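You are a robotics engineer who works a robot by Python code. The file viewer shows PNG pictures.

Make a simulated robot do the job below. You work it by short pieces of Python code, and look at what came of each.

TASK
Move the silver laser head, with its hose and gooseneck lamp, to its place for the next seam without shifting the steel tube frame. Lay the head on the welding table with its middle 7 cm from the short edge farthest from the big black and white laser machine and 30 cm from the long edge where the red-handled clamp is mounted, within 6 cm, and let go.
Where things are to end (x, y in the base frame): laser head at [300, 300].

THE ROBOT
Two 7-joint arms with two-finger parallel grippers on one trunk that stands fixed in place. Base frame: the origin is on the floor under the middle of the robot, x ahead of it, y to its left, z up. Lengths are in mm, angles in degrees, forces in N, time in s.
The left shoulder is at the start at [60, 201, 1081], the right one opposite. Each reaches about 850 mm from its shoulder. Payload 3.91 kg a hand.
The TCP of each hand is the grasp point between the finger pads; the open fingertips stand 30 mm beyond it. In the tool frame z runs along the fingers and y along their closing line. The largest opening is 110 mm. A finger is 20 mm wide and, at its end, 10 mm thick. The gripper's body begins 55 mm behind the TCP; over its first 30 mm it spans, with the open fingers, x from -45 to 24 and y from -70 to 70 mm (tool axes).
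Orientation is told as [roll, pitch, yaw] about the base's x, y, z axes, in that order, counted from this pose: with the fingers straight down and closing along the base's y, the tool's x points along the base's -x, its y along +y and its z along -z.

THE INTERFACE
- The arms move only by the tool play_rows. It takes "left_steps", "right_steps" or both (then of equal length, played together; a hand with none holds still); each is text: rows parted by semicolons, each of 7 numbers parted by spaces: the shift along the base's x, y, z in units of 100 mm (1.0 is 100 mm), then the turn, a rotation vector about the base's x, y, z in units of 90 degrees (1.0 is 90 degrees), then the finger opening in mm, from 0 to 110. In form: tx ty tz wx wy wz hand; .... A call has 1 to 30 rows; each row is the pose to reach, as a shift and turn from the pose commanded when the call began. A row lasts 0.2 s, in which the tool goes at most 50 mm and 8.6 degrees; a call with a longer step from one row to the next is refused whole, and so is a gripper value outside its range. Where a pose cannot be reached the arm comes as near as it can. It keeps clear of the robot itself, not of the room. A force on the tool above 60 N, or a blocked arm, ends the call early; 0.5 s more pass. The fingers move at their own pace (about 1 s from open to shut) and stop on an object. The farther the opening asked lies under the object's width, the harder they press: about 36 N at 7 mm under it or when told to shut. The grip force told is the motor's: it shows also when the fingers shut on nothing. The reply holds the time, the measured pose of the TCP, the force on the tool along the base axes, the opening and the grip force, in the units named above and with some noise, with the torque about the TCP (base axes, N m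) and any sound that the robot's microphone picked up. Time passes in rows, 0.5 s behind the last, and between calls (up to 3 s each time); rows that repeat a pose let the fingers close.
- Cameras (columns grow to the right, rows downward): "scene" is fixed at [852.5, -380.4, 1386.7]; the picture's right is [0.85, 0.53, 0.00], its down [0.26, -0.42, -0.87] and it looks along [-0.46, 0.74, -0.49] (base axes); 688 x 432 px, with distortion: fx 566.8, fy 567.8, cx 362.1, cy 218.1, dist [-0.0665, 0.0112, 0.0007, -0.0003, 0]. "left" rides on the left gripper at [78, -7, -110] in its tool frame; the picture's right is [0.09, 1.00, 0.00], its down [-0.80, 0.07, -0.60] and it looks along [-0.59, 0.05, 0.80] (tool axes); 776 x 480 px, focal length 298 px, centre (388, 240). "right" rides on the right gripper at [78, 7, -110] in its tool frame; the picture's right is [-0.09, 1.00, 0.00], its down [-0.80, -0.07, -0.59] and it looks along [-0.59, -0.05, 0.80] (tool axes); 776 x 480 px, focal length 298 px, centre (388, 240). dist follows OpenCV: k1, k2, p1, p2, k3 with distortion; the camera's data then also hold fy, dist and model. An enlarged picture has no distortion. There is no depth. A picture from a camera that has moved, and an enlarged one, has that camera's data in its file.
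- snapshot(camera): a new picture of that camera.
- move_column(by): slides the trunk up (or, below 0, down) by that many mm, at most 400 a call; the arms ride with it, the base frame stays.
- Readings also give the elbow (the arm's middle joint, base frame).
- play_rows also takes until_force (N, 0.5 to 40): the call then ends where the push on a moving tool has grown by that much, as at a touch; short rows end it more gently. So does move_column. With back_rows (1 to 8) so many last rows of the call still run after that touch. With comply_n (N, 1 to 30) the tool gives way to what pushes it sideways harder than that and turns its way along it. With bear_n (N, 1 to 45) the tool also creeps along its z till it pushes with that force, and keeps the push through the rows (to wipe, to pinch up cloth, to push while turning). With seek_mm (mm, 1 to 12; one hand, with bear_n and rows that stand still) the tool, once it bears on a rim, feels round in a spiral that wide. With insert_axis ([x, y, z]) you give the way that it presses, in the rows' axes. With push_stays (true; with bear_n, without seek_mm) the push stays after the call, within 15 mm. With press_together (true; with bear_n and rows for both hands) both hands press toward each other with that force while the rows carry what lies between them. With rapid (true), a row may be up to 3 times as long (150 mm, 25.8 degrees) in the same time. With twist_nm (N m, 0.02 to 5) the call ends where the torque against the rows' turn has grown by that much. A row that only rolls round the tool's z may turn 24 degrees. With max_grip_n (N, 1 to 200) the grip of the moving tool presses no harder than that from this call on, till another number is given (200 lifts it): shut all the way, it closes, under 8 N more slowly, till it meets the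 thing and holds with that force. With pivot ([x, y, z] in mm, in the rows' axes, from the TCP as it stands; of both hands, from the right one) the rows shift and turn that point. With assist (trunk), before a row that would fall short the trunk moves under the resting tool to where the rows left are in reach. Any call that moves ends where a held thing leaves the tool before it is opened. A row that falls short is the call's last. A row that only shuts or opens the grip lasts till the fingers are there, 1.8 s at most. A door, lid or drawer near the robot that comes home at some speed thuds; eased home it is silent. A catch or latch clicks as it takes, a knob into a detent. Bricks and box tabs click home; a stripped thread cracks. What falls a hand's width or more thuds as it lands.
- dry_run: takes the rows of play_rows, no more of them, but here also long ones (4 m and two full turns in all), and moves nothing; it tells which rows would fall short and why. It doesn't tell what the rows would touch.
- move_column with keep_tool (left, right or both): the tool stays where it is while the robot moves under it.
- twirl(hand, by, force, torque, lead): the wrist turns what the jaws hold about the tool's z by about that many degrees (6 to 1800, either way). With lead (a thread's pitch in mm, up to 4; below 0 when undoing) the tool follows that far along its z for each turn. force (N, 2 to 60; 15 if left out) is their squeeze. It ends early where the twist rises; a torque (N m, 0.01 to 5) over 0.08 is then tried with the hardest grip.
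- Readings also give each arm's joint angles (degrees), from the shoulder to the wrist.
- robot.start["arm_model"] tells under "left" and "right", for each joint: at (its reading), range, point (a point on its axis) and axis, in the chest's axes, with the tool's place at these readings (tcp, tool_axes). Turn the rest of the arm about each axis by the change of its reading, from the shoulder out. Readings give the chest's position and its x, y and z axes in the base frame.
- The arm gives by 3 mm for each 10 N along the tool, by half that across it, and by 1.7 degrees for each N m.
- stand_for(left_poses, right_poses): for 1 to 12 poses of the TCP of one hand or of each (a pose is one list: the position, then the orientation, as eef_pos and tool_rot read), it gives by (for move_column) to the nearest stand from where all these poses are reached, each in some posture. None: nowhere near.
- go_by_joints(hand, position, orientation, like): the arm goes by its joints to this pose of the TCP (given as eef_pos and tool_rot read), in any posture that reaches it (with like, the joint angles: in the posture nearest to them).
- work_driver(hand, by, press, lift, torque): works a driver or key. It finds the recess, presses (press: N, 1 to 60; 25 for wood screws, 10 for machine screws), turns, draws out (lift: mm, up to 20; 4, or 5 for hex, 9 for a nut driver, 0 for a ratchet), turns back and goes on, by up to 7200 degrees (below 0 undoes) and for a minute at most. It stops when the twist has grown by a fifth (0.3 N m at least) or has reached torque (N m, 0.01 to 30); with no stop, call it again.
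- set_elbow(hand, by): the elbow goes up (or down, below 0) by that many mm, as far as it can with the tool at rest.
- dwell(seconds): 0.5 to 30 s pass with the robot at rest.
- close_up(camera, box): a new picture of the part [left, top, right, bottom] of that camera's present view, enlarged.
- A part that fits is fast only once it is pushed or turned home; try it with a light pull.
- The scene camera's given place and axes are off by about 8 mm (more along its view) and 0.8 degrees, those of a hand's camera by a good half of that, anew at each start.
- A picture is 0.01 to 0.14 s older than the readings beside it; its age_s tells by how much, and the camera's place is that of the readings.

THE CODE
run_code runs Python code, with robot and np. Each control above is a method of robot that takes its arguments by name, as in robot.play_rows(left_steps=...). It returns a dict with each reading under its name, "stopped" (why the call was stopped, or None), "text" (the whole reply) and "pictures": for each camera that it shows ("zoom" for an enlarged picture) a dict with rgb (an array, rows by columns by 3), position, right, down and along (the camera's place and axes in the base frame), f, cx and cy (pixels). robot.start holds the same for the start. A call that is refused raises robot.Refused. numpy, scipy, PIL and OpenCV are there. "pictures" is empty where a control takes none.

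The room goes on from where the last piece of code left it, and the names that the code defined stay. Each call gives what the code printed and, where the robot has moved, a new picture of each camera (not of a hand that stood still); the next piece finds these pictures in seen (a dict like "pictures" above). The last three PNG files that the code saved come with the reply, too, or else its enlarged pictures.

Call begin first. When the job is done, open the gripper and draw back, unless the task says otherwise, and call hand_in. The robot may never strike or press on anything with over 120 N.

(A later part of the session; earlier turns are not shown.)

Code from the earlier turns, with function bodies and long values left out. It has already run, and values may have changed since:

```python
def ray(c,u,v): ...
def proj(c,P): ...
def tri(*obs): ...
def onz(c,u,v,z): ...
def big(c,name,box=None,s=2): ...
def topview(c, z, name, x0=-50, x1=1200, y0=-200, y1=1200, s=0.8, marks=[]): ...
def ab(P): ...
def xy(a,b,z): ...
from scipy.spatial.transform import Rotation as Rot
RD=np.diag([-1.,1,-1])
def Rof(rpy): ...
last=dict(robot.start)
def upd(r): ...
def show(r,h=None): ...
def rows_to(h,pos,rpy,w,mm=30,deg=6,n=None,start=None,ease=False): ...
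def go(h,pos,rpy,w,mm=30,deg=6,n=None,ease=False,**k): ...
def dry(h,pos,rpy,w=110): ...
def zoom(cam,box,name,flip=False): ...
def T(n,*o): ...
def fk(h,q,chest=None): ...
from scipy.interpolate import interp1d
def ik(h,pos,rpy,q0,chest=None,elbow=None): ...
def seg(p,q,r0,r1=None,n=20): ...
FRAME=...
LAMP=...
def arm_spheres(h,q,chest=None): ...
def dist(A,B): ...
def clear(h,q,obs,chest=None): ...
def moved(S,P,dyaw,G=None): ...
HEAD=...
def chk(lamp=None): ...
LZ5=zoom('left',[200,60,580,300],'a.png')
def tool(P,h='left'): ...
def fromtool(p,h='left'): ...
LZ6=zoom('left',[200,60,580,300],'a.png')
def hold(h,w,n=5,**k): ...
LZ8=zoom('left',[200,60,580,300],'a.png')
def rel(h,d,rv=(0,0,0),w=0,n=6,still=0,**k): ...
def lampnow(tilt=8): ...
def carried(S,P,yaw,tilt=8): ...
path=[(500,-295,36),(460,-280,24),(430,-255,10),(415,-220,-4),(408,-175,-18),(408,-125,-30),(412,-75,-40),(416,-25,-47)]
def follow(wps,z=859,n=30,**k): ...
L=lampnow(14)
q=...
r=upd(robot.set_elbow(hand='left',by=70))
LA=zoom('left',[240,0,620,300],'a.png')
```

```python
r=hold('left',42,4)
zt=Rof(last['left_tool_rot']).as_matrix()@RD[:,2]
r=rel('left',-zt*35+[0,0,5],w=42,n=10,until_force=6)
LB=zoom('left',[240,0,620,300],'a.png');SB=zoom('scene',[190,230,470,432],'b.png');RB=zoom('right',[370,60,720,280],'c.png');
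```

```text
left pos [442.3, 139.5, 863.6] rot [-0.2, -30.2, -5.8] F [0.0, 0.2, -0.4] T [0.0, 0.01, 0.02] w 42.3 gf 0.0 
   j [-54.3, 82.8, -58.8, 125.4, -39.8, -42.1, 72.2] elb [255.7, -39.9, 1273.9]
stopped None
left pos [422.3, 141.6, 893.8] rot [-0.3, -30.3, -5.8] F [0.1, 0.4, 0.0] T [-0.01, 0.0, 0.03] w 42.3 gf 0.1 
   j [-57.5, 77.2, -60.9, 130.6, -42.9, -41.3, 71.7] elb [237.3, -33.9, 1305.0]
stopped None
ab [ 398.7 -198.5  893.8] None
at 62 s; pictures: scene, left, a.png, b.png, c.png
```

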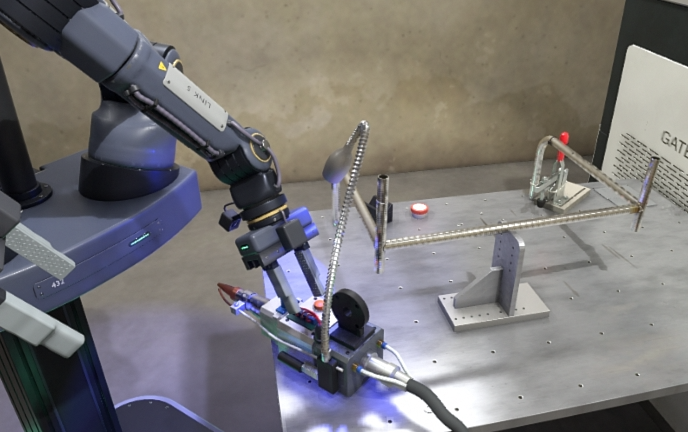

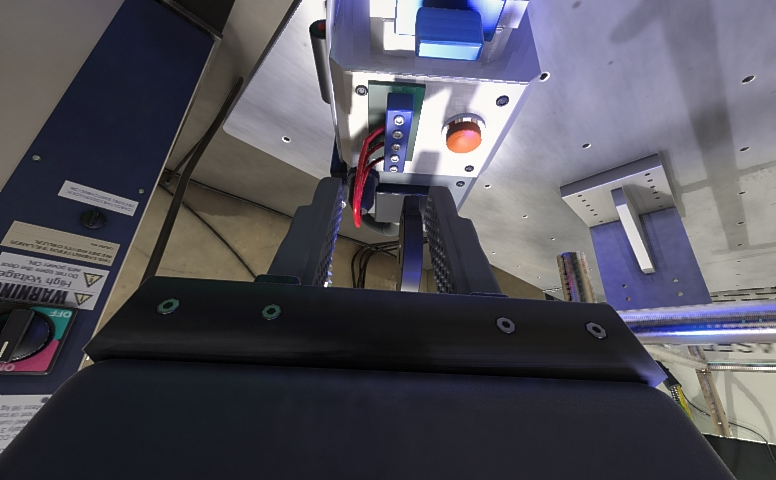

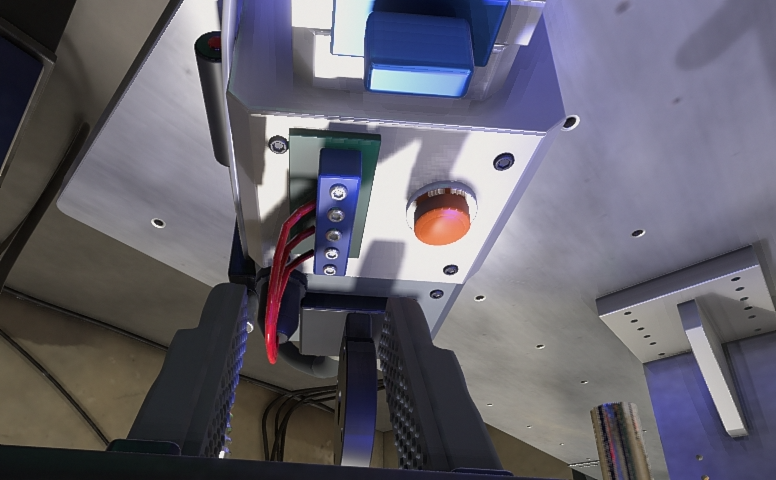

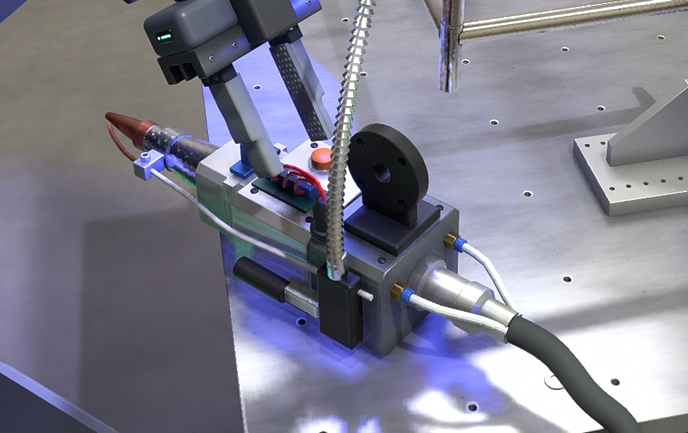

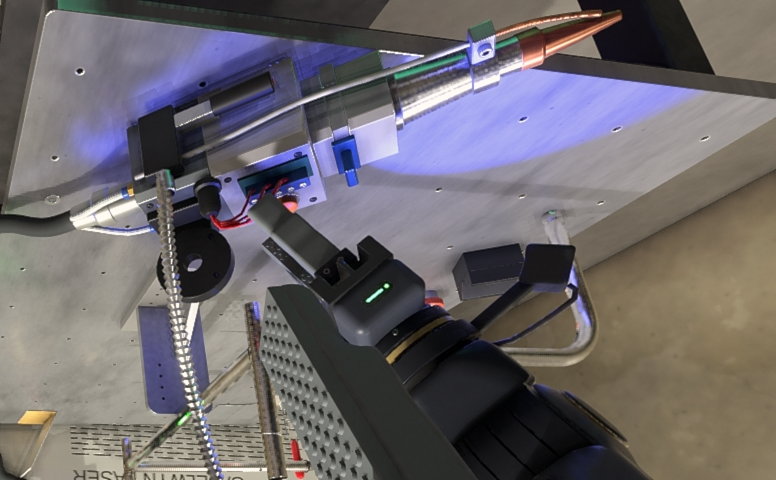

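```python
S5=seen['scene']
FL=T('FL',(LB,279,145),(LA,268,183),(SB,255,189),(RB,298,155))
FR=T('FR',(LB,504,161),(LA,552,201),(SB,312,147))
BTN=T('btn',(LB,442,226),(LA,471,272),(SB,321,155))
TIP=T('tip',(SB,108,115),(RB,621,16))
PTR=T('ptr',(LB,211,42),(LA,184,50),(RB,272,83))
RING=T('ringhole',(SB,381,172),(RB,194,264))
GB=T('goosebase',(SB,335,262),(RB,165,181))
print('yaw',np.degrees(np.arctan2(*(RING-TIP)[[1,0]])))
SC=zoom('scene',[290,100,430,290],'a.png')
print(proj(SC,[xy(529,-166,1046)]))
```

```text
FL [402.6 128.3 834.3] ab [ 375.4 -194.   834.3] [6.5, 6.3, 2.3, 10.8]
FR [405.3 193.8 829.3] ab [ 423.6 -149.6  829.3] [1.7, 0.7, 2.4]
btn [423.6 179.1 837.8] ab [ 426.2 -172.9  837.8] [1.8, 1.9, 3.7]
tip [215.4 171.4 804.3] ab [273.5 -31.1 804.3] [1.5, 1.5]
ptr [402.7 101.4 787.7] ab [ 356.5 -213.1  787.7] [6.7, 6.8, 13.4]
ringhole [503.6 142.7 888.4] ab [ 457.  -255.2  888.4] [3.3, 3.3]
goosebase [499.3  93.5 843.3] ab [ 419.2 -286.9  843.3] [1.1, 1.1]
yaw -5.686971695399698
[[394.56491902 171.37492285]]
at 62 s; pictures: a.png
```

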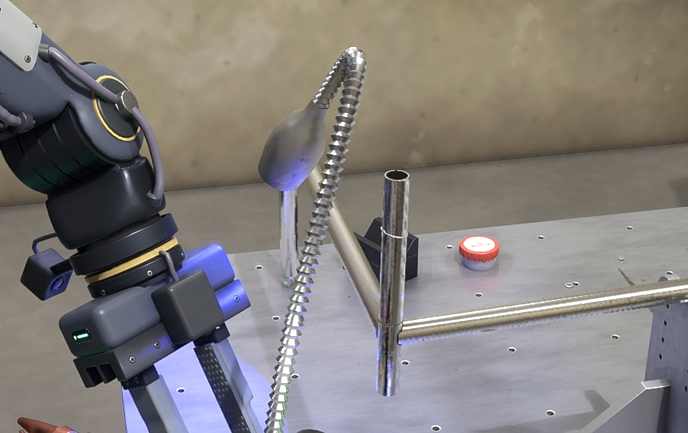

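```python
old=np.array([(510.6,100.9),(657,262.4),(633.9,258.6),(678,209.7),(762.1,263.9)]);new=np.array([TIP[:2],BTN[:2],FR[:2],FL[:2],GB[:2]])
def fit2(old,new):
    a=old-old.mean(0);b=new-new.mean(0)
    th=np.arctan2((a[:,0]*b[:,1]-a[:,1]*b[:,0]).sum(),(a*b).sum())
    R=Rot.from_euler('z',th).as_matrix();t=np.r_[new.mean(0),0]-R@np.r_[old.mean(0),0]
    print(np.degrees(th),(np.c_[old,0*old[:,0]]@R.T+t)[:,:2]-new);return R,t,np.degrees(th)
RH,tH,thH=fit2(old,new)
yawH=42.6+thH
Gold=xy(668,-299.5,822);G2=RH@Gold+tH;print('grip',G2,ab(G2),yawH)
LAMP2=np.c_[LAMP[:,:3]@RH.T+tH,LAMP[:,3]];HEAD2=np.c_[HEAD[:,:3]@RH.T+tH,HEAD[:,3]]
print('bulb px',proj(SC,[LAMP2[-4,:3]]))
for tilt in (20,24):
  q=np.array([-16,56,-15,125,14,-28,-15.])
  for a,b,yaw in [(*ab(G2)[:2],yawH),(410,-160,-10),(410,-120,-22),(412,-75,-34),(416,-28,-45)]:
    P=xy(a,b,826)
    for _ in range(4): q,e=ik('left',P,[0,-tilt,yaw],q,elbow=np.array([200,250,1700.]))
    L=moved(LAMP2,P,yaw-yawH,G2);H=moved(HEAD2,P,yaw-yawH,G2)
    print(tilt,(a,b,round(yaw)),q.round(0),round(e,1),fk('left',q)[0][3].round(0),clear('left',q,dict(post=FRAME['post'],side=FRAME['side'],lamp=L[12:])),'lamp-frame',round(min(dist(L,F) for F in FRAME.values())),'head-frame',round(min(dist(H,F) for F in FRAME.values())))
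```

```text
-47.209135295102435 [[-6.45621742  2.58806164]
 [ 3.31172845 -2.83497287]
 [ 3.13075181 -3.16474315]
 [-0.09573346 -3.24596586]
 [ 0.10947061  6.65762025]]
grip [443.99518251 155.11512586 822.        ] [ 423.6 -204.3  822. ] -4.609135295102433
bulb px [[300.41506586 131.6653791 ]]
20 (np.float64(423.6), np.float64(-204.3), -5) [-13.  59. -16. 117.  23. -15. -25.] 0.2 [ 343.  197. 1327.] {'post': (29, 'grip'), 'side': (33, 'grip'), 'lamp': (25, 'wrist')} lamp-frame 35 head-frame 55
20 (410, -160, -10) [-10.  57. -18. 125.   4. -21. -15.] 0.2 [ 341.  217. 1329.] {'post': (48, 'grip'), 'side': (44, 'grip'), 'lamp': (23, 'wrist')} lamp-frame 59 head-frame 45
20 (410, -120, -22) [ -3.  55. -21. 129. -18. -24. -13.] 0.2 [ 337.  252. 1329.] {'post': (61, 'grip'), 'side': (38, 'grip'), 'lamp': (23, 'wrist')} lamp-frame 72 head-frame 47
20 (412, -75, -34) [  5.  52. -24. 131. -39. -25. -15.] 0.2 [ 326.  293. 1328.] {'post': (85, 'grip'), 'side': (33, 'grip'), 'lamp': (23, 'wrist')} lamp-frame 87 head-frame 62
20 (416, -28, -45) [ 14.  49. -27. 131. -60. -26. -16.] 0.2 [ 309.  333. 1328.] {'post': (116, 'grip'), 'side': (28, 'grip'), 'lamp': (23, 'wrist')} lamp-frame 102 head-frame 70
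24 (np.float64(423.6), np.float64(-204.3), -5) [-13.  60. -16. 119.  16. -22. -17.] 0.2 [ 345.  197. 1323.] {'post': (32, 'grip'), 'side': (37, 'grip'), 'lamp': (34, 'wrist')} lamp-frame 35 head-frame 55
24 (410, -160, -10) [ -9.  58. -18. 127.   1. -28. -12.] 0.2 [ 345.  219. 1323.] {'post': (53, 'grip'), 'side': (47, 'grip'), 'lamp': (32, 'fore')} lamp-frame 59 head-frame 45
24 (410, -120, -22) [ -1.  56. -21. 131. -20. -30. -13.] 0.2 [ 340.  258. 1322.] {'post': (66, 'grip'), 'side': (41, 'grip'), 'lamp': (29, 'fore')} lamp-frame 72 head-frame 47
24 (412, -75, -34) [  8.  53. -24. 132. -41. -31. -16.] 0.2 [ 328.  303. 1321.] {'post': (90, 'grip'), 'side': (35, 'grip'), 'lamp': (28, 'fore')} lamp-frame 87 head-frame 62
24 (416, -28, -45) [ 17.  50. -27. 131. -63. -30. -17.] 0.2 [ 307.  345. 1321.] {'post': (120, 'grip'), 'side': (28, 'grip'), 'lamp': (28, 'fore')} lamp-frame 102 head-frame 70
at 62 s; pictures: none, as the robot has not moved
```

```python
r=go('left',[395,153,925],[0,-25,-5],42,mm=8,deg=2,until_force=6);chk(LAMP2[12:])
r=upd(robot.set_elbow(hand='left',by=90));show(r,'left');chk(LAMP2[12:])
print(r['text'][:300])
```

```text
left pos [396.8, 152.5, 924.8] rot [-0.1, -24.8, -4.9] F [0.9, -0.2, -0.2] T [0.02, -0.03, 0.03] w 42.3 gf 0.2 
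   j [-59.3, 65.8, -63.7, 134.1, -59.1, -33.7, 78.4] elb [215.8, 1.0, 1361.1]
stopped None
{'post': (70, 'fing'), 'side': (69, 'fing'), 'leg': (330, 'grip'), 'long': (72, 'fing'), 'lamp': (11, 'grip')}
left pos [396.9, 152.8, 924.5] rot [-0.1, -25.0, -4.9] F [0.4, -0.2, -0.1] T [-0.01, 0.0, 0.0] w 42.3 gf 0.0 
   j [-38.5, 44.9, -36.7, 134.1, -11.3, -14.4, 17.6] elb [247.0, 144.4, 1416.9]
stopped None
{'post': (70, 'fing'), 'side': (68, 'fing'), 'leg': (330, 'grip'), 'long': (72, 'fing'), 'lamp': (11, 'grip')}
t: 65.3
left_eef_pos: [396.9, 152.8, 924.5]
left_tool_rot: [-0.1, -25.0, -4.9]
left_force: [0.4, -0.2, -0.1]
left_ft_torque: [-0.01, 0.0, 0.0]
left_width: 42.3
left_gripper_force: 0.0
left_joint angles: [-38.5, 44.9, -36.7, 134.1, -11.3, -14.4, 17.6]
left_elbow: [247.0, 144.4, 1416.9]
left hand out
at 65 s; pictures: scene, left
```

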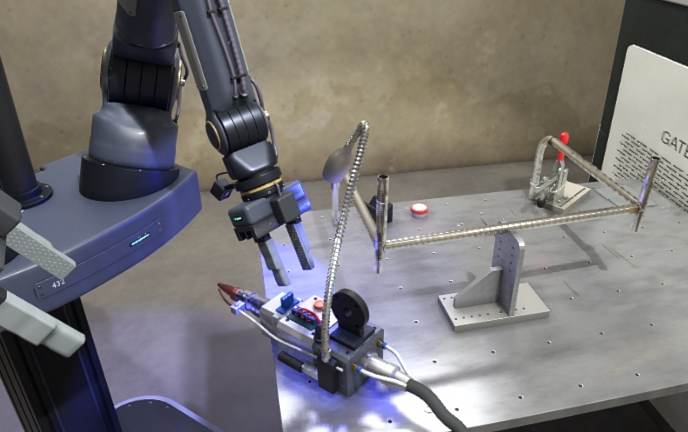

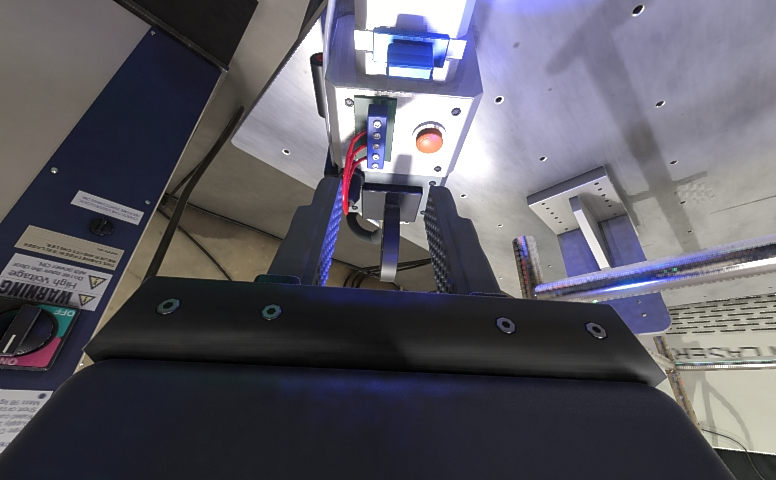

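```python
TILT=24
def ztool(tilt,yaw): return Rof([0,-tilt,yaw]).as_matrix()@RD[:,2]
pre=G2-ztool(TILT,yawH)*58;print(pre)
r=go('left',[400,157,900],[0,-TILT,yawH],110,mm=5,deg=2,until_force=5);chk(LAMP2[12:])
r=go('left',pre,[0,-TILT,yawH],110,mm=5,deg=2,until_force=5);chk(LAMP2[12:])
LC=zoom('left',[200,20,580,260],'a.png');zoom('scene',[190,100,470,432],'b.png');zoom('right',[370,60,720,310],'c.png');
for n,c,pts in (('LZ5',LZ5,[(287,157),(558,180),(504,286)]),('LZ6',LZ6,[(255,211),(582,237),(512,343)]),('LZ8',LZ8,[(204,270),(597,301),(512,401)])):
    print(n,[ab(onz(c,*p,833)) for p in pts])
```

```text
[420.48074775 157.01082584 874.98563654]
left pos [398.3, 157.6, 900.6] rot [0.0, -24.0, -5.1] F [-0.4, -0.6, -0.2] T [0.0, -0.01, 0.0] w 109.5 gf 0.2 
   j [-34.7, 49.6, -34.8, 132.7, -11.9, -17.5, 18.0] elb [271.2, 139.9, 1399.7]
stopped None
{'post': (67, 'fing'), 'side': (71, 'fing'), 'leg': (323, 'grip'), 'long': (77, 'fing'), 'lamp': (21, 'grip')}
left pos [420.3, 156.1, 875.1] rot [0.1, -23.9, -4.5] F [-0.4, 1.4, 0.6] T [0.02, 0.0, -0.03] w 109.5 gf 0.1 
   j [-30.9, 54.9, -32.6, 127.3, -11.8, -18.1, 18.6] elb [295.2, 134.2, 1370.7]
stopped None
{'post': (51, 'grip'), 'side': (53, 'grip'), 'leg': (329, 'grip'), 'long': (54, 'grip'), 'lamp': (34, 'grip')}
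LZ5 [array([ 625.7, -329.3,  833. ]), array([ 628.3, -264.1,  833. ]), array([ 678.8, -266. ,  833. ])]
LZ6 [array([ 624.9, -330.6,  833. ]), array([ 627.3, -265.2,  833. ]), array([ 678.3, -267.6,  833. ])]
LZ8 [array([ 625.2, -330.5,  833. ]), array([ 627.8, -265.9,  833. ]), array([ 677.5, -268.3,  833. ])]
at 69 s; pictures: scene, left, a.png, b.png, c.png
```

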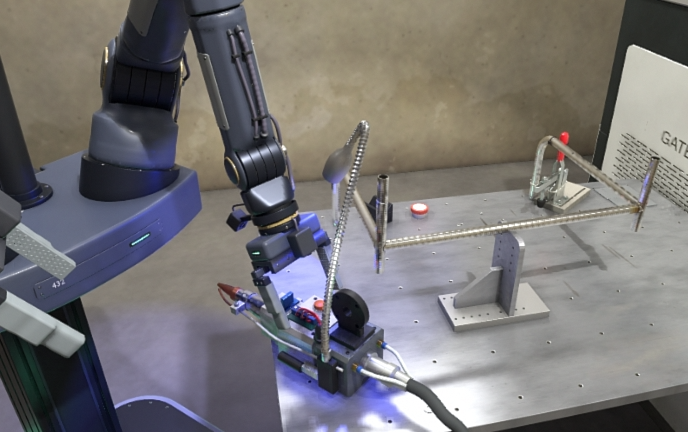

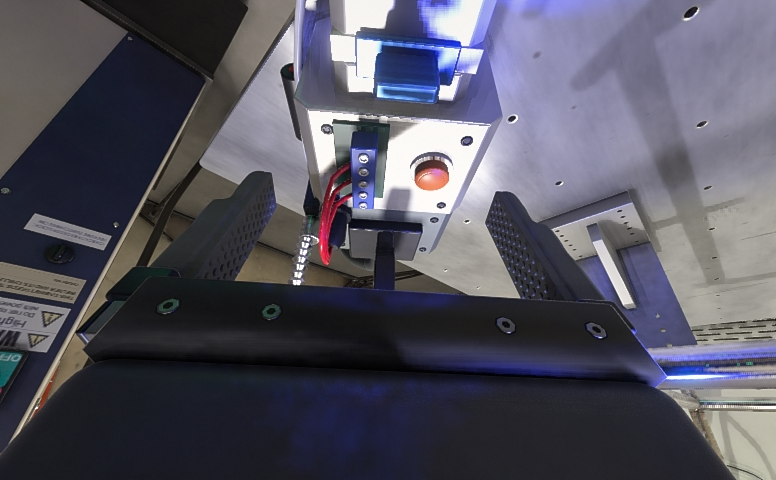

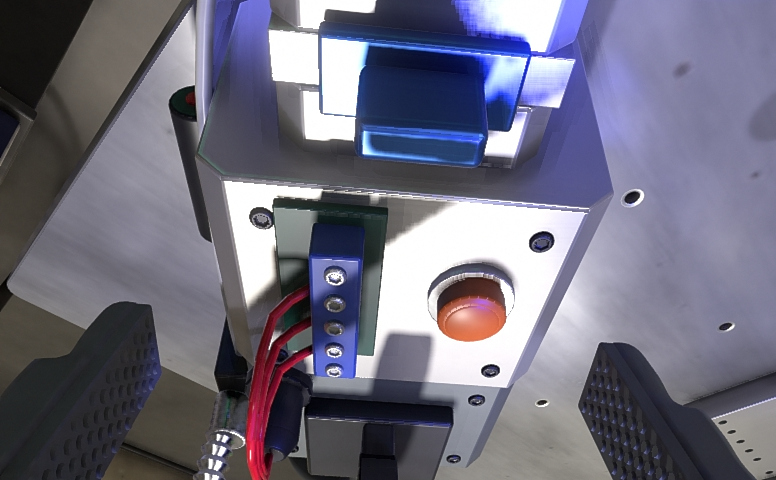

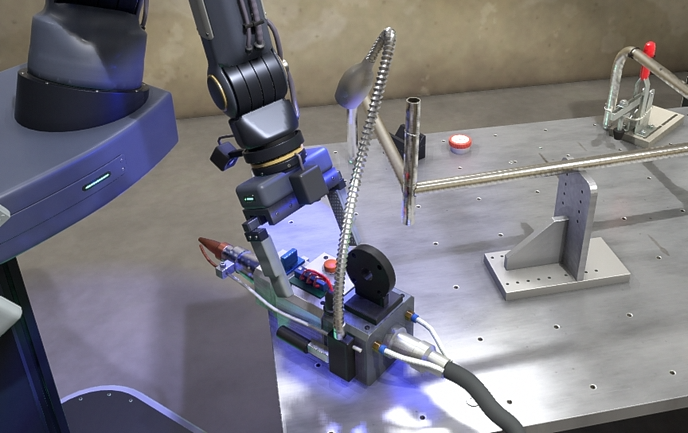

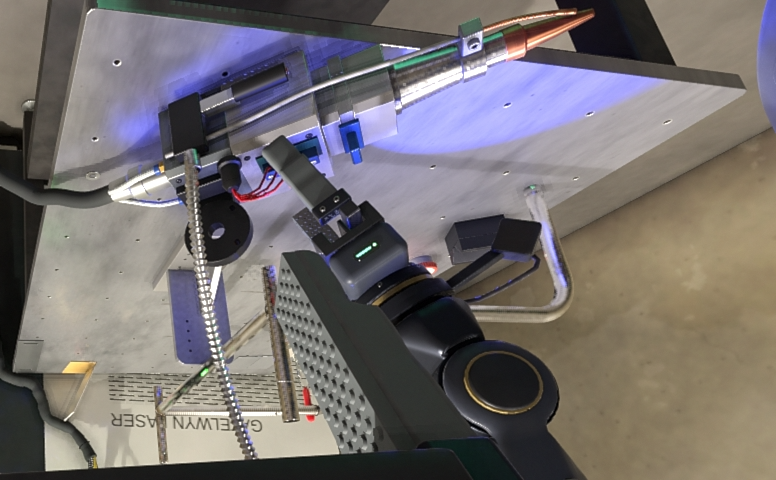

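```python
ref=np.array([xy(625.3,-330,833),xy(627.8,-265,833),xy(678.3,-267.2,833)])[:,:2]
now=np.array([onz(LC,*p,833) for p in [(261,218),(542,242),(490,371)]])[:,:2];print(now)
RH,tH,thH=fit2(ref,now)
yawH=42.7+thH
G2=RH@xy(669,-299.0,822)+tH;print(G2,ab(G2),yawH,'tool',tool(G2))
```

```text
[[398.1 125. ]
 [402.9 191.3]
 [454.5 187. ]]
-47.096106910596006 [[ 0.35424932  0.87182355]
 [ 0.43000398 -0.56310868]
 [-0.78425329 -0.30871487]]
[443.25885885 155.25271811 822.        ] [ 423.2 -203.7  822. ] -4.396106910596004 tool [ 0.5  0.9 57.8]
at 69 s; pictures: none, as the robot has not moved
```

```python
r=go('left',G2-ztool(TILT,yawH)*6,[0,-TILT,yawH],110,mm=4,until_force=4);chk(LAMP2[12:]);print(tool(G2))
zoom('left',[200,60,580,300],'a.png');zoom('scene',[220,240,420,410],'b.png');zoom('right',[420,100,620,240],'c.png');
```

```text
left pos [442.4, 155.3, 828.9] rot [0.1, -23.9, -4.5] F [0.5, 0.1, 0.0] T [0.02, -0.01, -0.02] w 109.5 gf 0.0 
   j [-26.0, 64.1, -30.2, 120.1, -11.2, -21.0, 19.0] elb [333.6, 128.3, 1326.5]
stopped None
{'post': (34, 'grip'), 'side': (38, 'grip'), 'leg': (338, 'grip'), 'long': (38, 'grip'), 'lamp': (26, 'wrist')}
[2.  0.  6.7]
at 72 s; pictures: scene, left, a.png, b.png, c.png
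```

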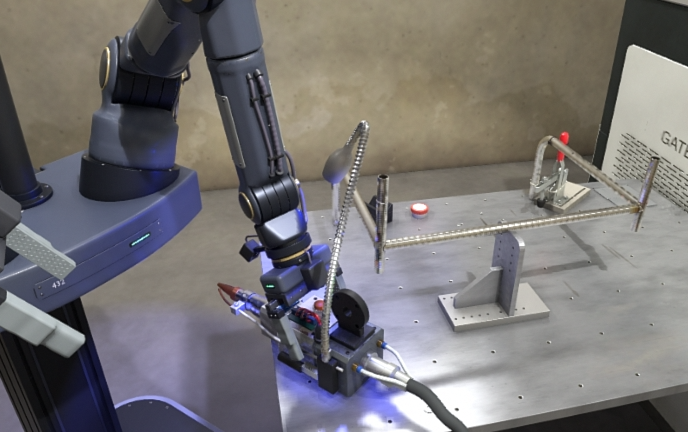

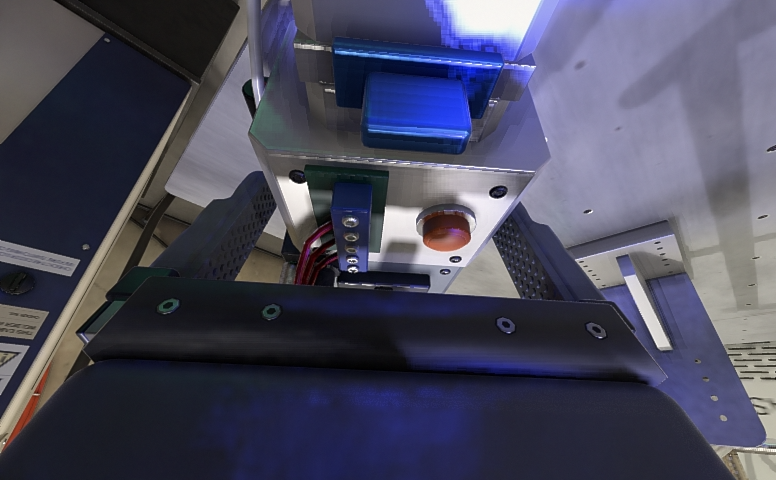

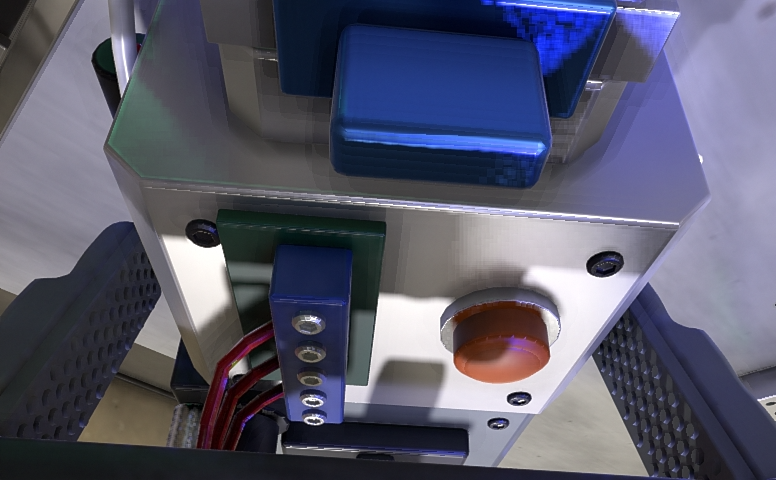

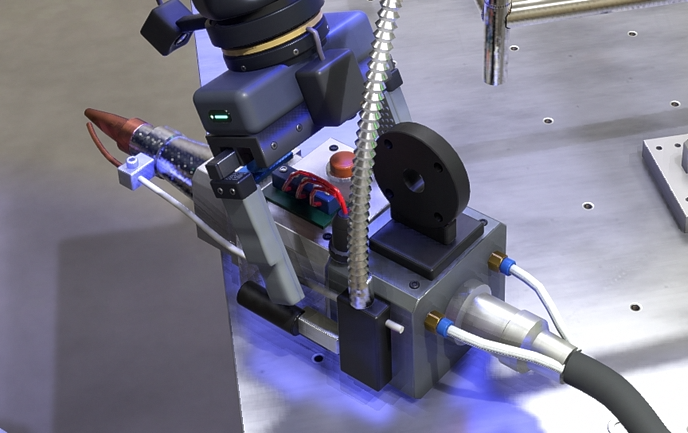

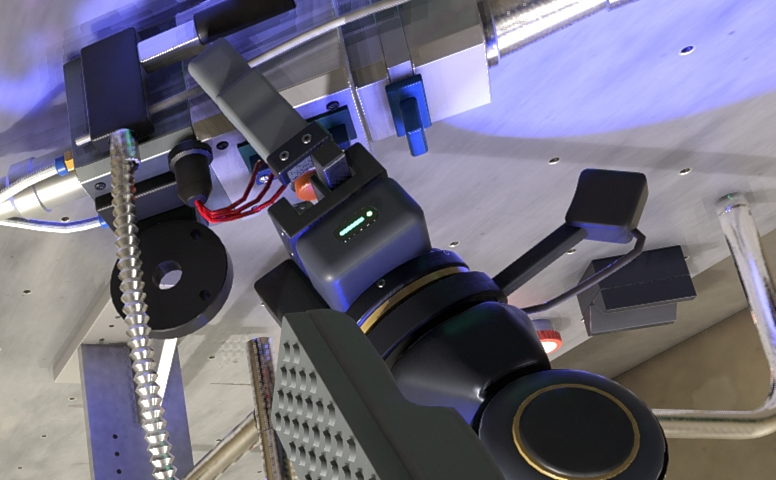

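```python
r=rel('left',[3,-0.3,-8],w=110,n=8,until_force=3);print(tool(G2))
zoom('left',[200,60,580,300],'a.png');zoom('scene',[220,240,420,410],'b.png');zoom('right',[420,100,620,240],'c.png');
```

```text
left pos [445.1, 154.5, 820.4] rot [0.1, -23.9, -4.5] F [-0.6, 1.0, 0.3] T [0.0, -0.02, -0.03] w 109.5 gf 0.1 
   j [-25.0, 65.6, -29.8, 118.9, -11.3, -21.5, 18.9] elb [338.8, 126.2, 1318.1]
stopped None
ab [ 424.  -205.5  820.4] None
[ 1.1  0.6 -2.2]
at 73 s; pictures: scene, left, a.png, b.png, c.png
```

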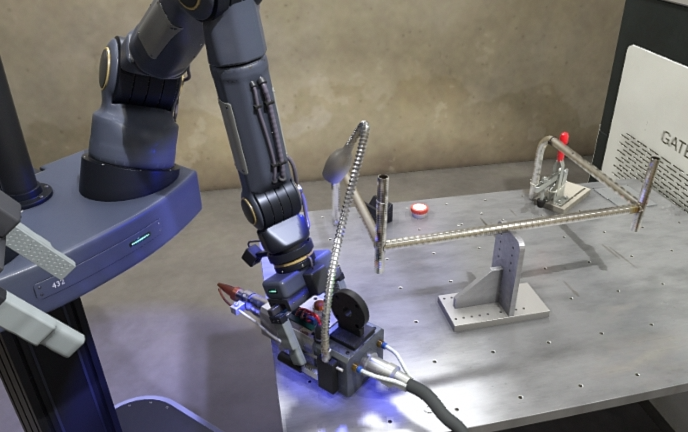

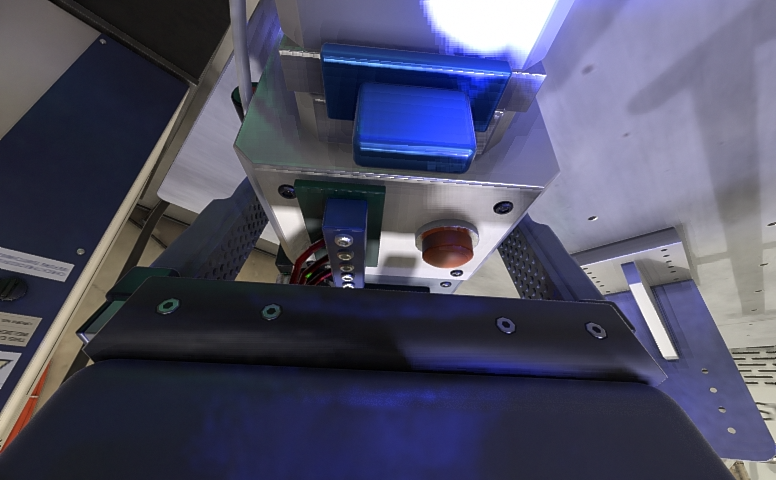

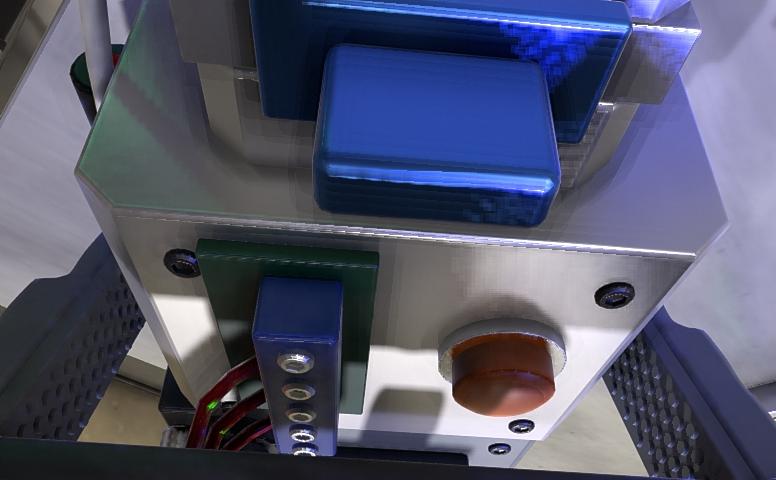

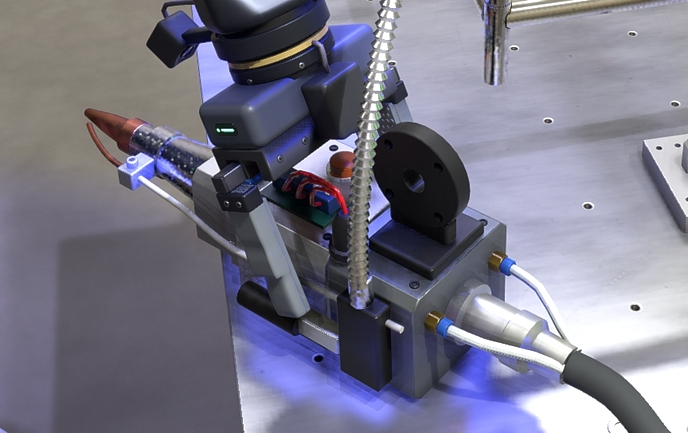

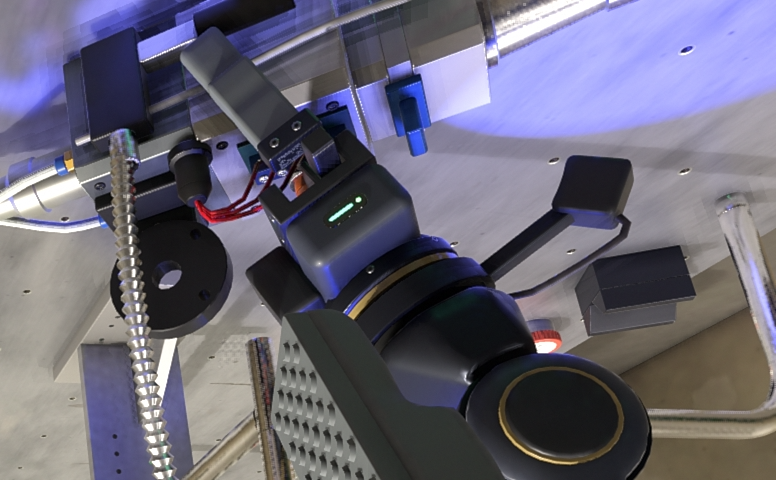

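```python
r=upd(robot.set_elbow(hand='left',by=25));show(r,'left');chk(LAMP2[12:]);print(tool(G2))
r=hold('left',0,8,max_grip_n=10)
r=hold('left',0,5,max_grip_n=200)
LD=zoom('left',[200,60,580,300],'a.png');zoom('scene',[220,240,420,410],'b.png');zoom('right',[420,100,620,240],'c.png');
```

```text
left pos [445.1, 154.6, 820.3] rot [0.0, -23.9, -4.5] F [0.8, 0.2, 0.0] T [-0.04, 0.03, 0.0] w 109.5 gf 0.0 
   j [-24.9, 65.6, -29.8, 118.9, -11.3, -21.5, 18.9] elb [336.9, 129.1, 1316.4]
stopped None
{'post': (32, 'grip'), 'side': (38, 'grip'), 'leg': (338, 'grip'), 'long': (38, 'grip'), 'lamp': (27, 'wrist')}
[ 1.   0.5 -2.3]
left pos [446.1, 155.1, 819.6] rot [-0.2, -23.8, -4.2] F [-0.5, -1.7, -0.7] T [-0.25, 0.1, -0.01] w 101.8 gf 10.5 
   j [-24.9, 65.5, -29.6, 118.8, -11.2, -21.4, 19.1] elb [336.9, 129.1, 1316.4]
stopped None
left pos [445.3, 156.2, 819.5] rot [-0.1, -23.8, -4.0] F [-0.7, -1.2, -0.2] T [0.73, -0.38, 0.3] w 101.9 gf 35.7 
   j [-24.9, 65.5, -29.7, 118.8, -11.1, -21.2, 19.1] elb [336.9, 129.1, 1316.4]
stopped None
at 78 s; pictures: scene, left, a.png, b.png, c.png
```

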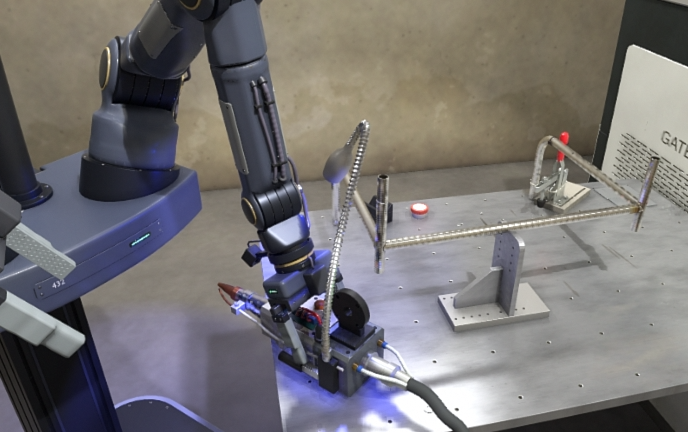

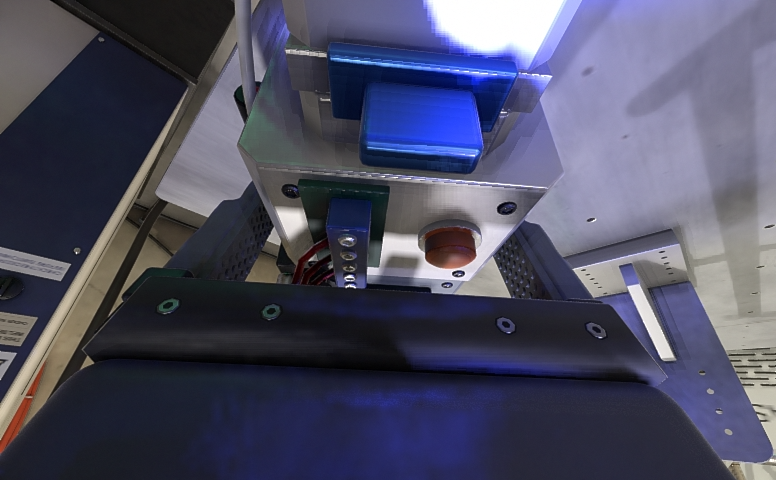

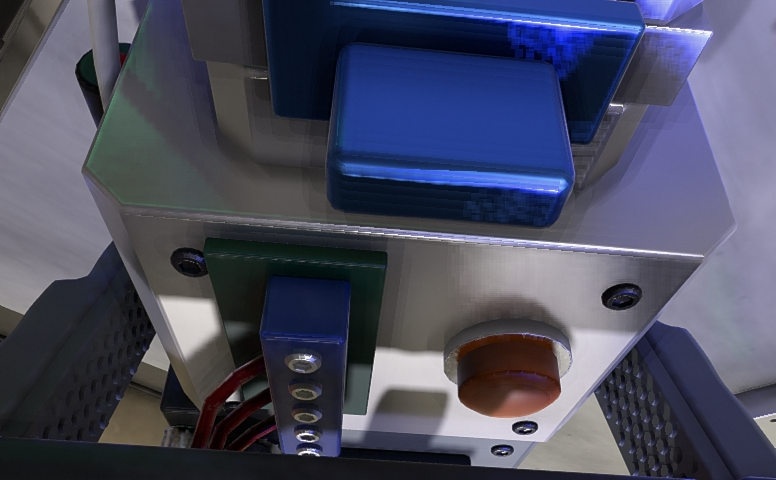

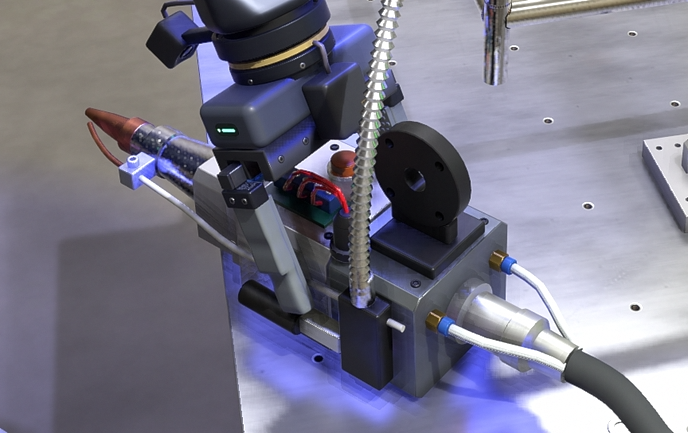

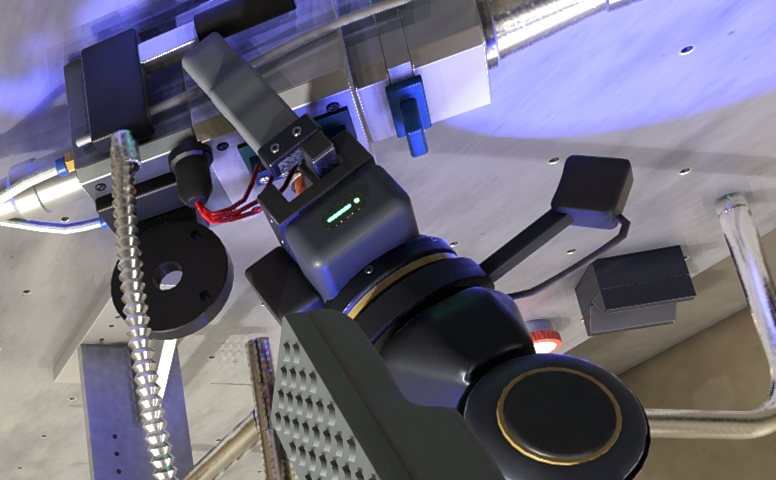

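```python
GP2=np.array(last['left_eef_pos']);GR2=list(last['left_tool_rot'])
LAMP2=np.c_[LAMP[:,:3]@RH.T+tH,LAMP[:,3]];HEAD2=np.c_[HEAD[:,:3]@RH.T+tH,HEAD[:,3]]
def withtool(S):
    R=(Rof(last['left_tool_rot'])*Rof(GR2).inv()).as_matrix()
    return np.c_[(S[:,:3]-GP2)@R.T+last['left_eef_pos'],S[:,3]]
r=rel('left',[0,0,9],n=8,still=3)
r=rel('left',[0,0,0],n=4)
zoom('left',[200,60,580,300],'a.png');zoom('scene',[220,240,420,410],'b.png');zoom('right',[420,80,620,220],'c.png');
```

```text
left pos [447.1, 155.4, 822.8] rot [0.0, -23.5, -3.9] F [1.0, 0.3, -19.6] T [0.04, 0.06, 0.2] w 101.9 gf 35.1 
   j [-25.3, 64.7, -29.7, 119.0, -11.0, -20.4, 19.1] elb [338.8, 130.7, 1322.9]
stopped None
ab [ 426.  -206.3  822.8] [1.42, 0.88, -19.89]
left pos [447.0, 155.4, 822.8] rot [-0.2, -23.7, -3.8] F [0.8, 0.8, -19.7] T [0.11, 0.05, 0.13] w 101.9 gf 36.0 
   j [-25.2, 64.7, -29.7, 119.0, -11.0, -20.5, 19.1] elb [335.8, 128.5, 1323.0]
stopped None
ab [ 426.  -206.2  822.8] [1.31, 0.36, -19.4]
at 81 s; pictures: scene, left, a.png, b.png, c.png
```

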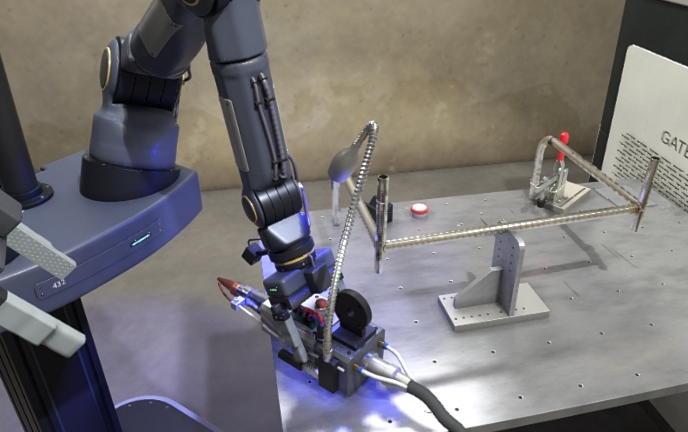

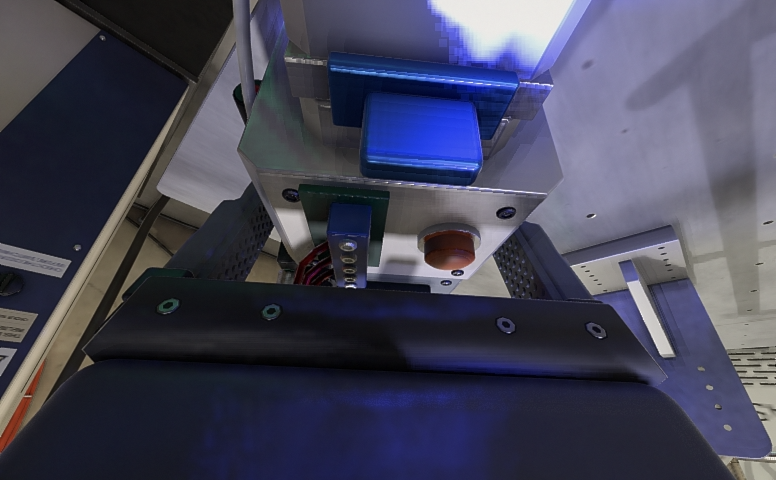

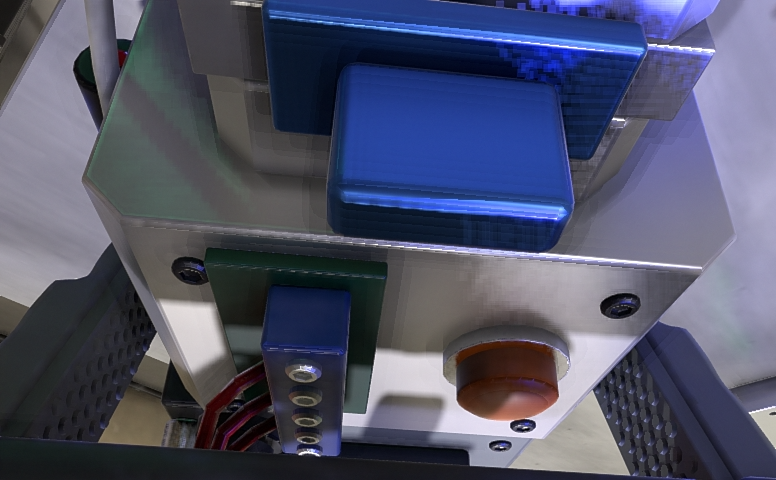

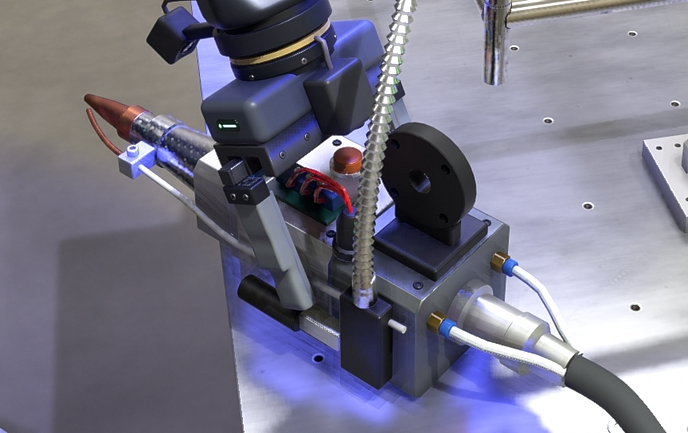

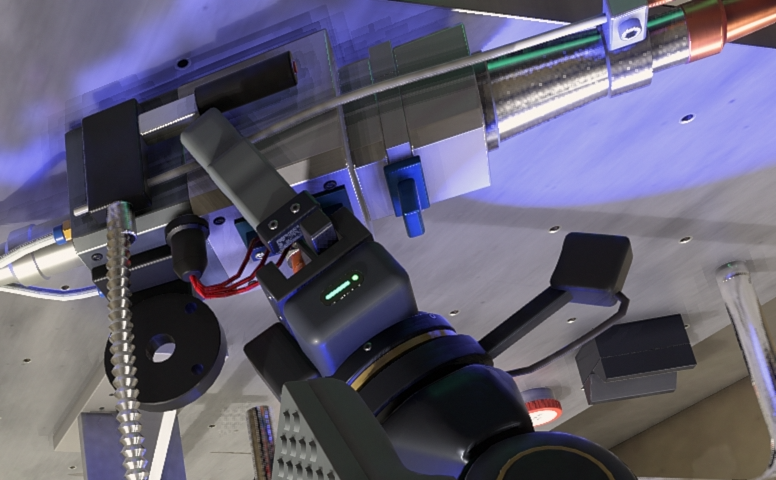

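```python
def follow(wps,n=30,dz=0,**k):
    p0=np.array(last['left_eef_pos']);y0=last['left_tool_rot'][2]
    pts=np.array([[*p0,y0]]+[[*xy(a,b,p0[2]+dz),yaw] for a,b,yaw in wps])
    s=np.r_[0,np.cumsum(np.linalg.norm(np.diff(pts,axis=0)*[1,1,1,3],axis=1))]
    f=interp1d(s,pts,axis=0);rows=[]
    for u in np.linspace(0,s[-1],n+1)[1:]:
        v=f(min(u,s[-1]));rows.append(' '.join(f'{x:.4f}' for x in [*((v[:3]-p0)/100),0,0,(v[3]-y0)/90])+' 0')
    r=upd(robot.play_rows(left_steps='; '.join(rows),**k));show(r,'left');print('ab',ab(r['left_eef_pos']),r['chest position'])
    L=withtool(LAMP2);chk(L[12:]);print('lamp-frame',round(min(dist(L,F) for F in FRAME.values())));return r
r=follow([(412,-175,-7),(409,-135,-16)],n=24,until_force=8)
zoom('left',[200,60,580,300],'a.png');zoom('scene',[160,90,460,432],'b.png');zoom('right',[400,60,750,310],'c.png');
```

```text
left pos [409.4, 171.7, 820.6] rot [0.0, -24.1, -8.0] F [-1.2, 2.0, -12.3] T [-0.23, -0.09, 0.27] w 101.9 gf 35.7 
   j [-22.6, 64.7, -30.6, 125.9, -14.6, -29.5, 15.3] elb [342.5, 140.4, 1318.6]
stopped stopped in row 14 (left hand): the force on the tool changed by as much as was asked; the commanded pose now lies on the row's line, as far along as the tool got
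ab [ 410.9 -168.1  820.6] [3.5, -0.9, 1141.1]
{'post': (50, 'grip'), 'side': (49, 'grip'), 'leg': (308, 'grip'), 'long': (56, 'grip'), 'lamp': (26, 'wrist')}
lamp-frame 58
at 84 s; pictures: scene, left, a.png, b.png, c.png
```

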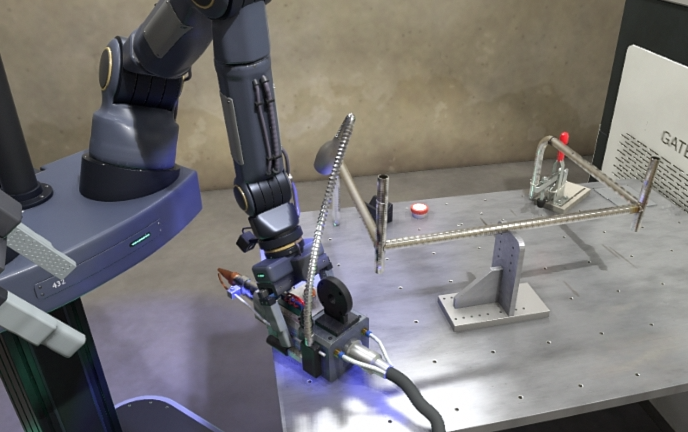

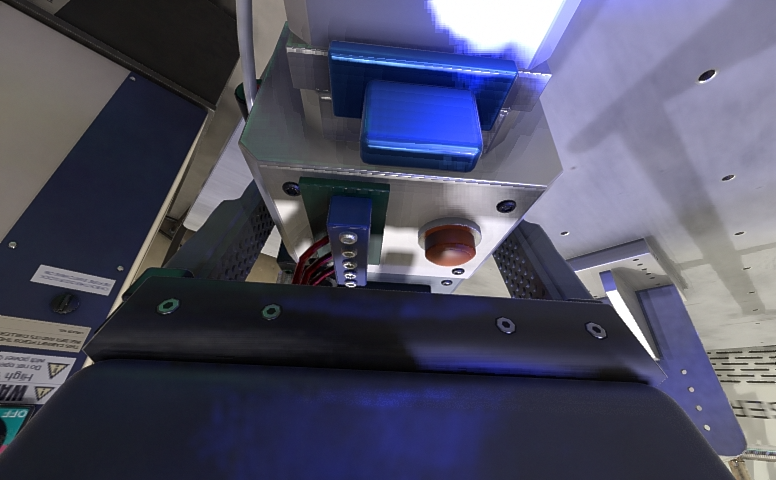

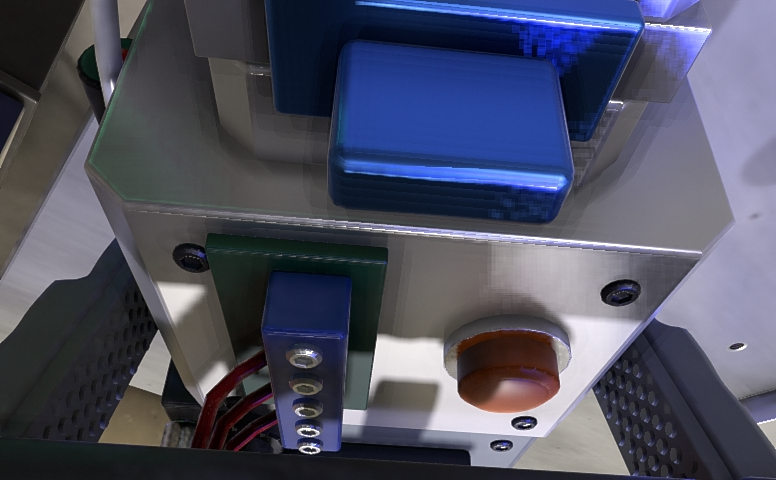

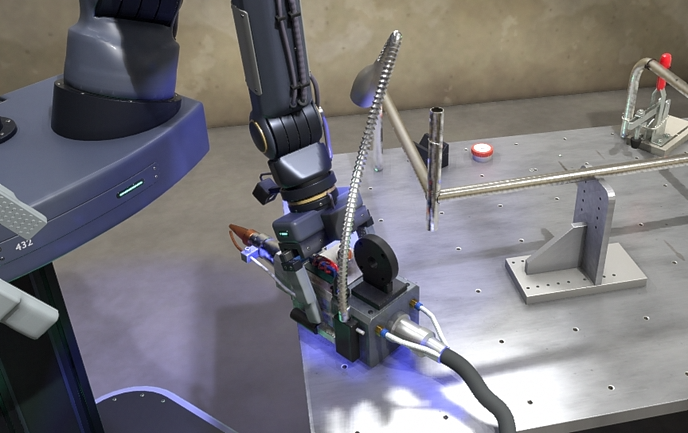

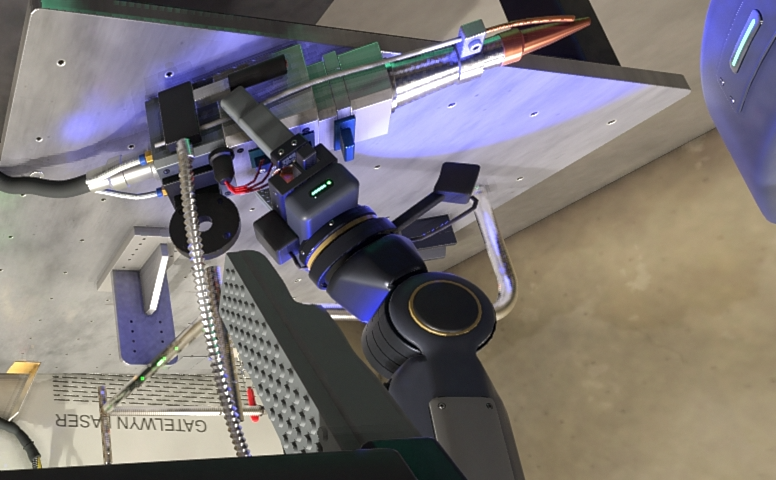

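```python
r=rel('left',[0,0,7],n=6,still=2)
r=follow([(410,-130,-17),(411,-100,-26)],n=24,until_force=10)
zoom('left',[200,60,580,300],'a.png');zoom('scene',[160,90,460,432],'b.png');zoom('right',[400,60,750,310],'c.png');
```

```text
left pos [412.5, 171.2, 823.9] rot [0.0, -23.8, -8.1] F [1.9, -0.6, -21.7] T [0.03, 0.08, 0.13] w 101.9 gf 35.6 
   j [-22.6, 63.7, -30.5, 125.8, -15.0, -28.2, 15.4] elb [339.2, 143.8, 1321.4]
stopped None
ab [ 412.7 -170.6  823.9] [1.78, -0.08, -21.72]
left pos [360.0, 221.8, 830.7] rot [-0.1, -24.6, -25.7] F [2.5, -0.6, -23.6] T [-0.01, -0.14, 0.36] w 101.7 gf 35.2 
   j [-9.9, 59.8, -35.7, 133.1, -38.5, -39.6, 3.6] elb [348.9, 211.1, 1318.1]
stopped None
ab [411.4 -97.7 830.7] [3.1, 0.9, 1141.8]
{'post': (81, 'grip'), 'side': (39, 'grip'), 'leg': (233, 'wrist'), 'long': (83, 'grip'), 'lamp': (28, 'wrist')}
lamp-frame 86
at 91 s; pictures: scene, left, a.png, b.png, c.png
```

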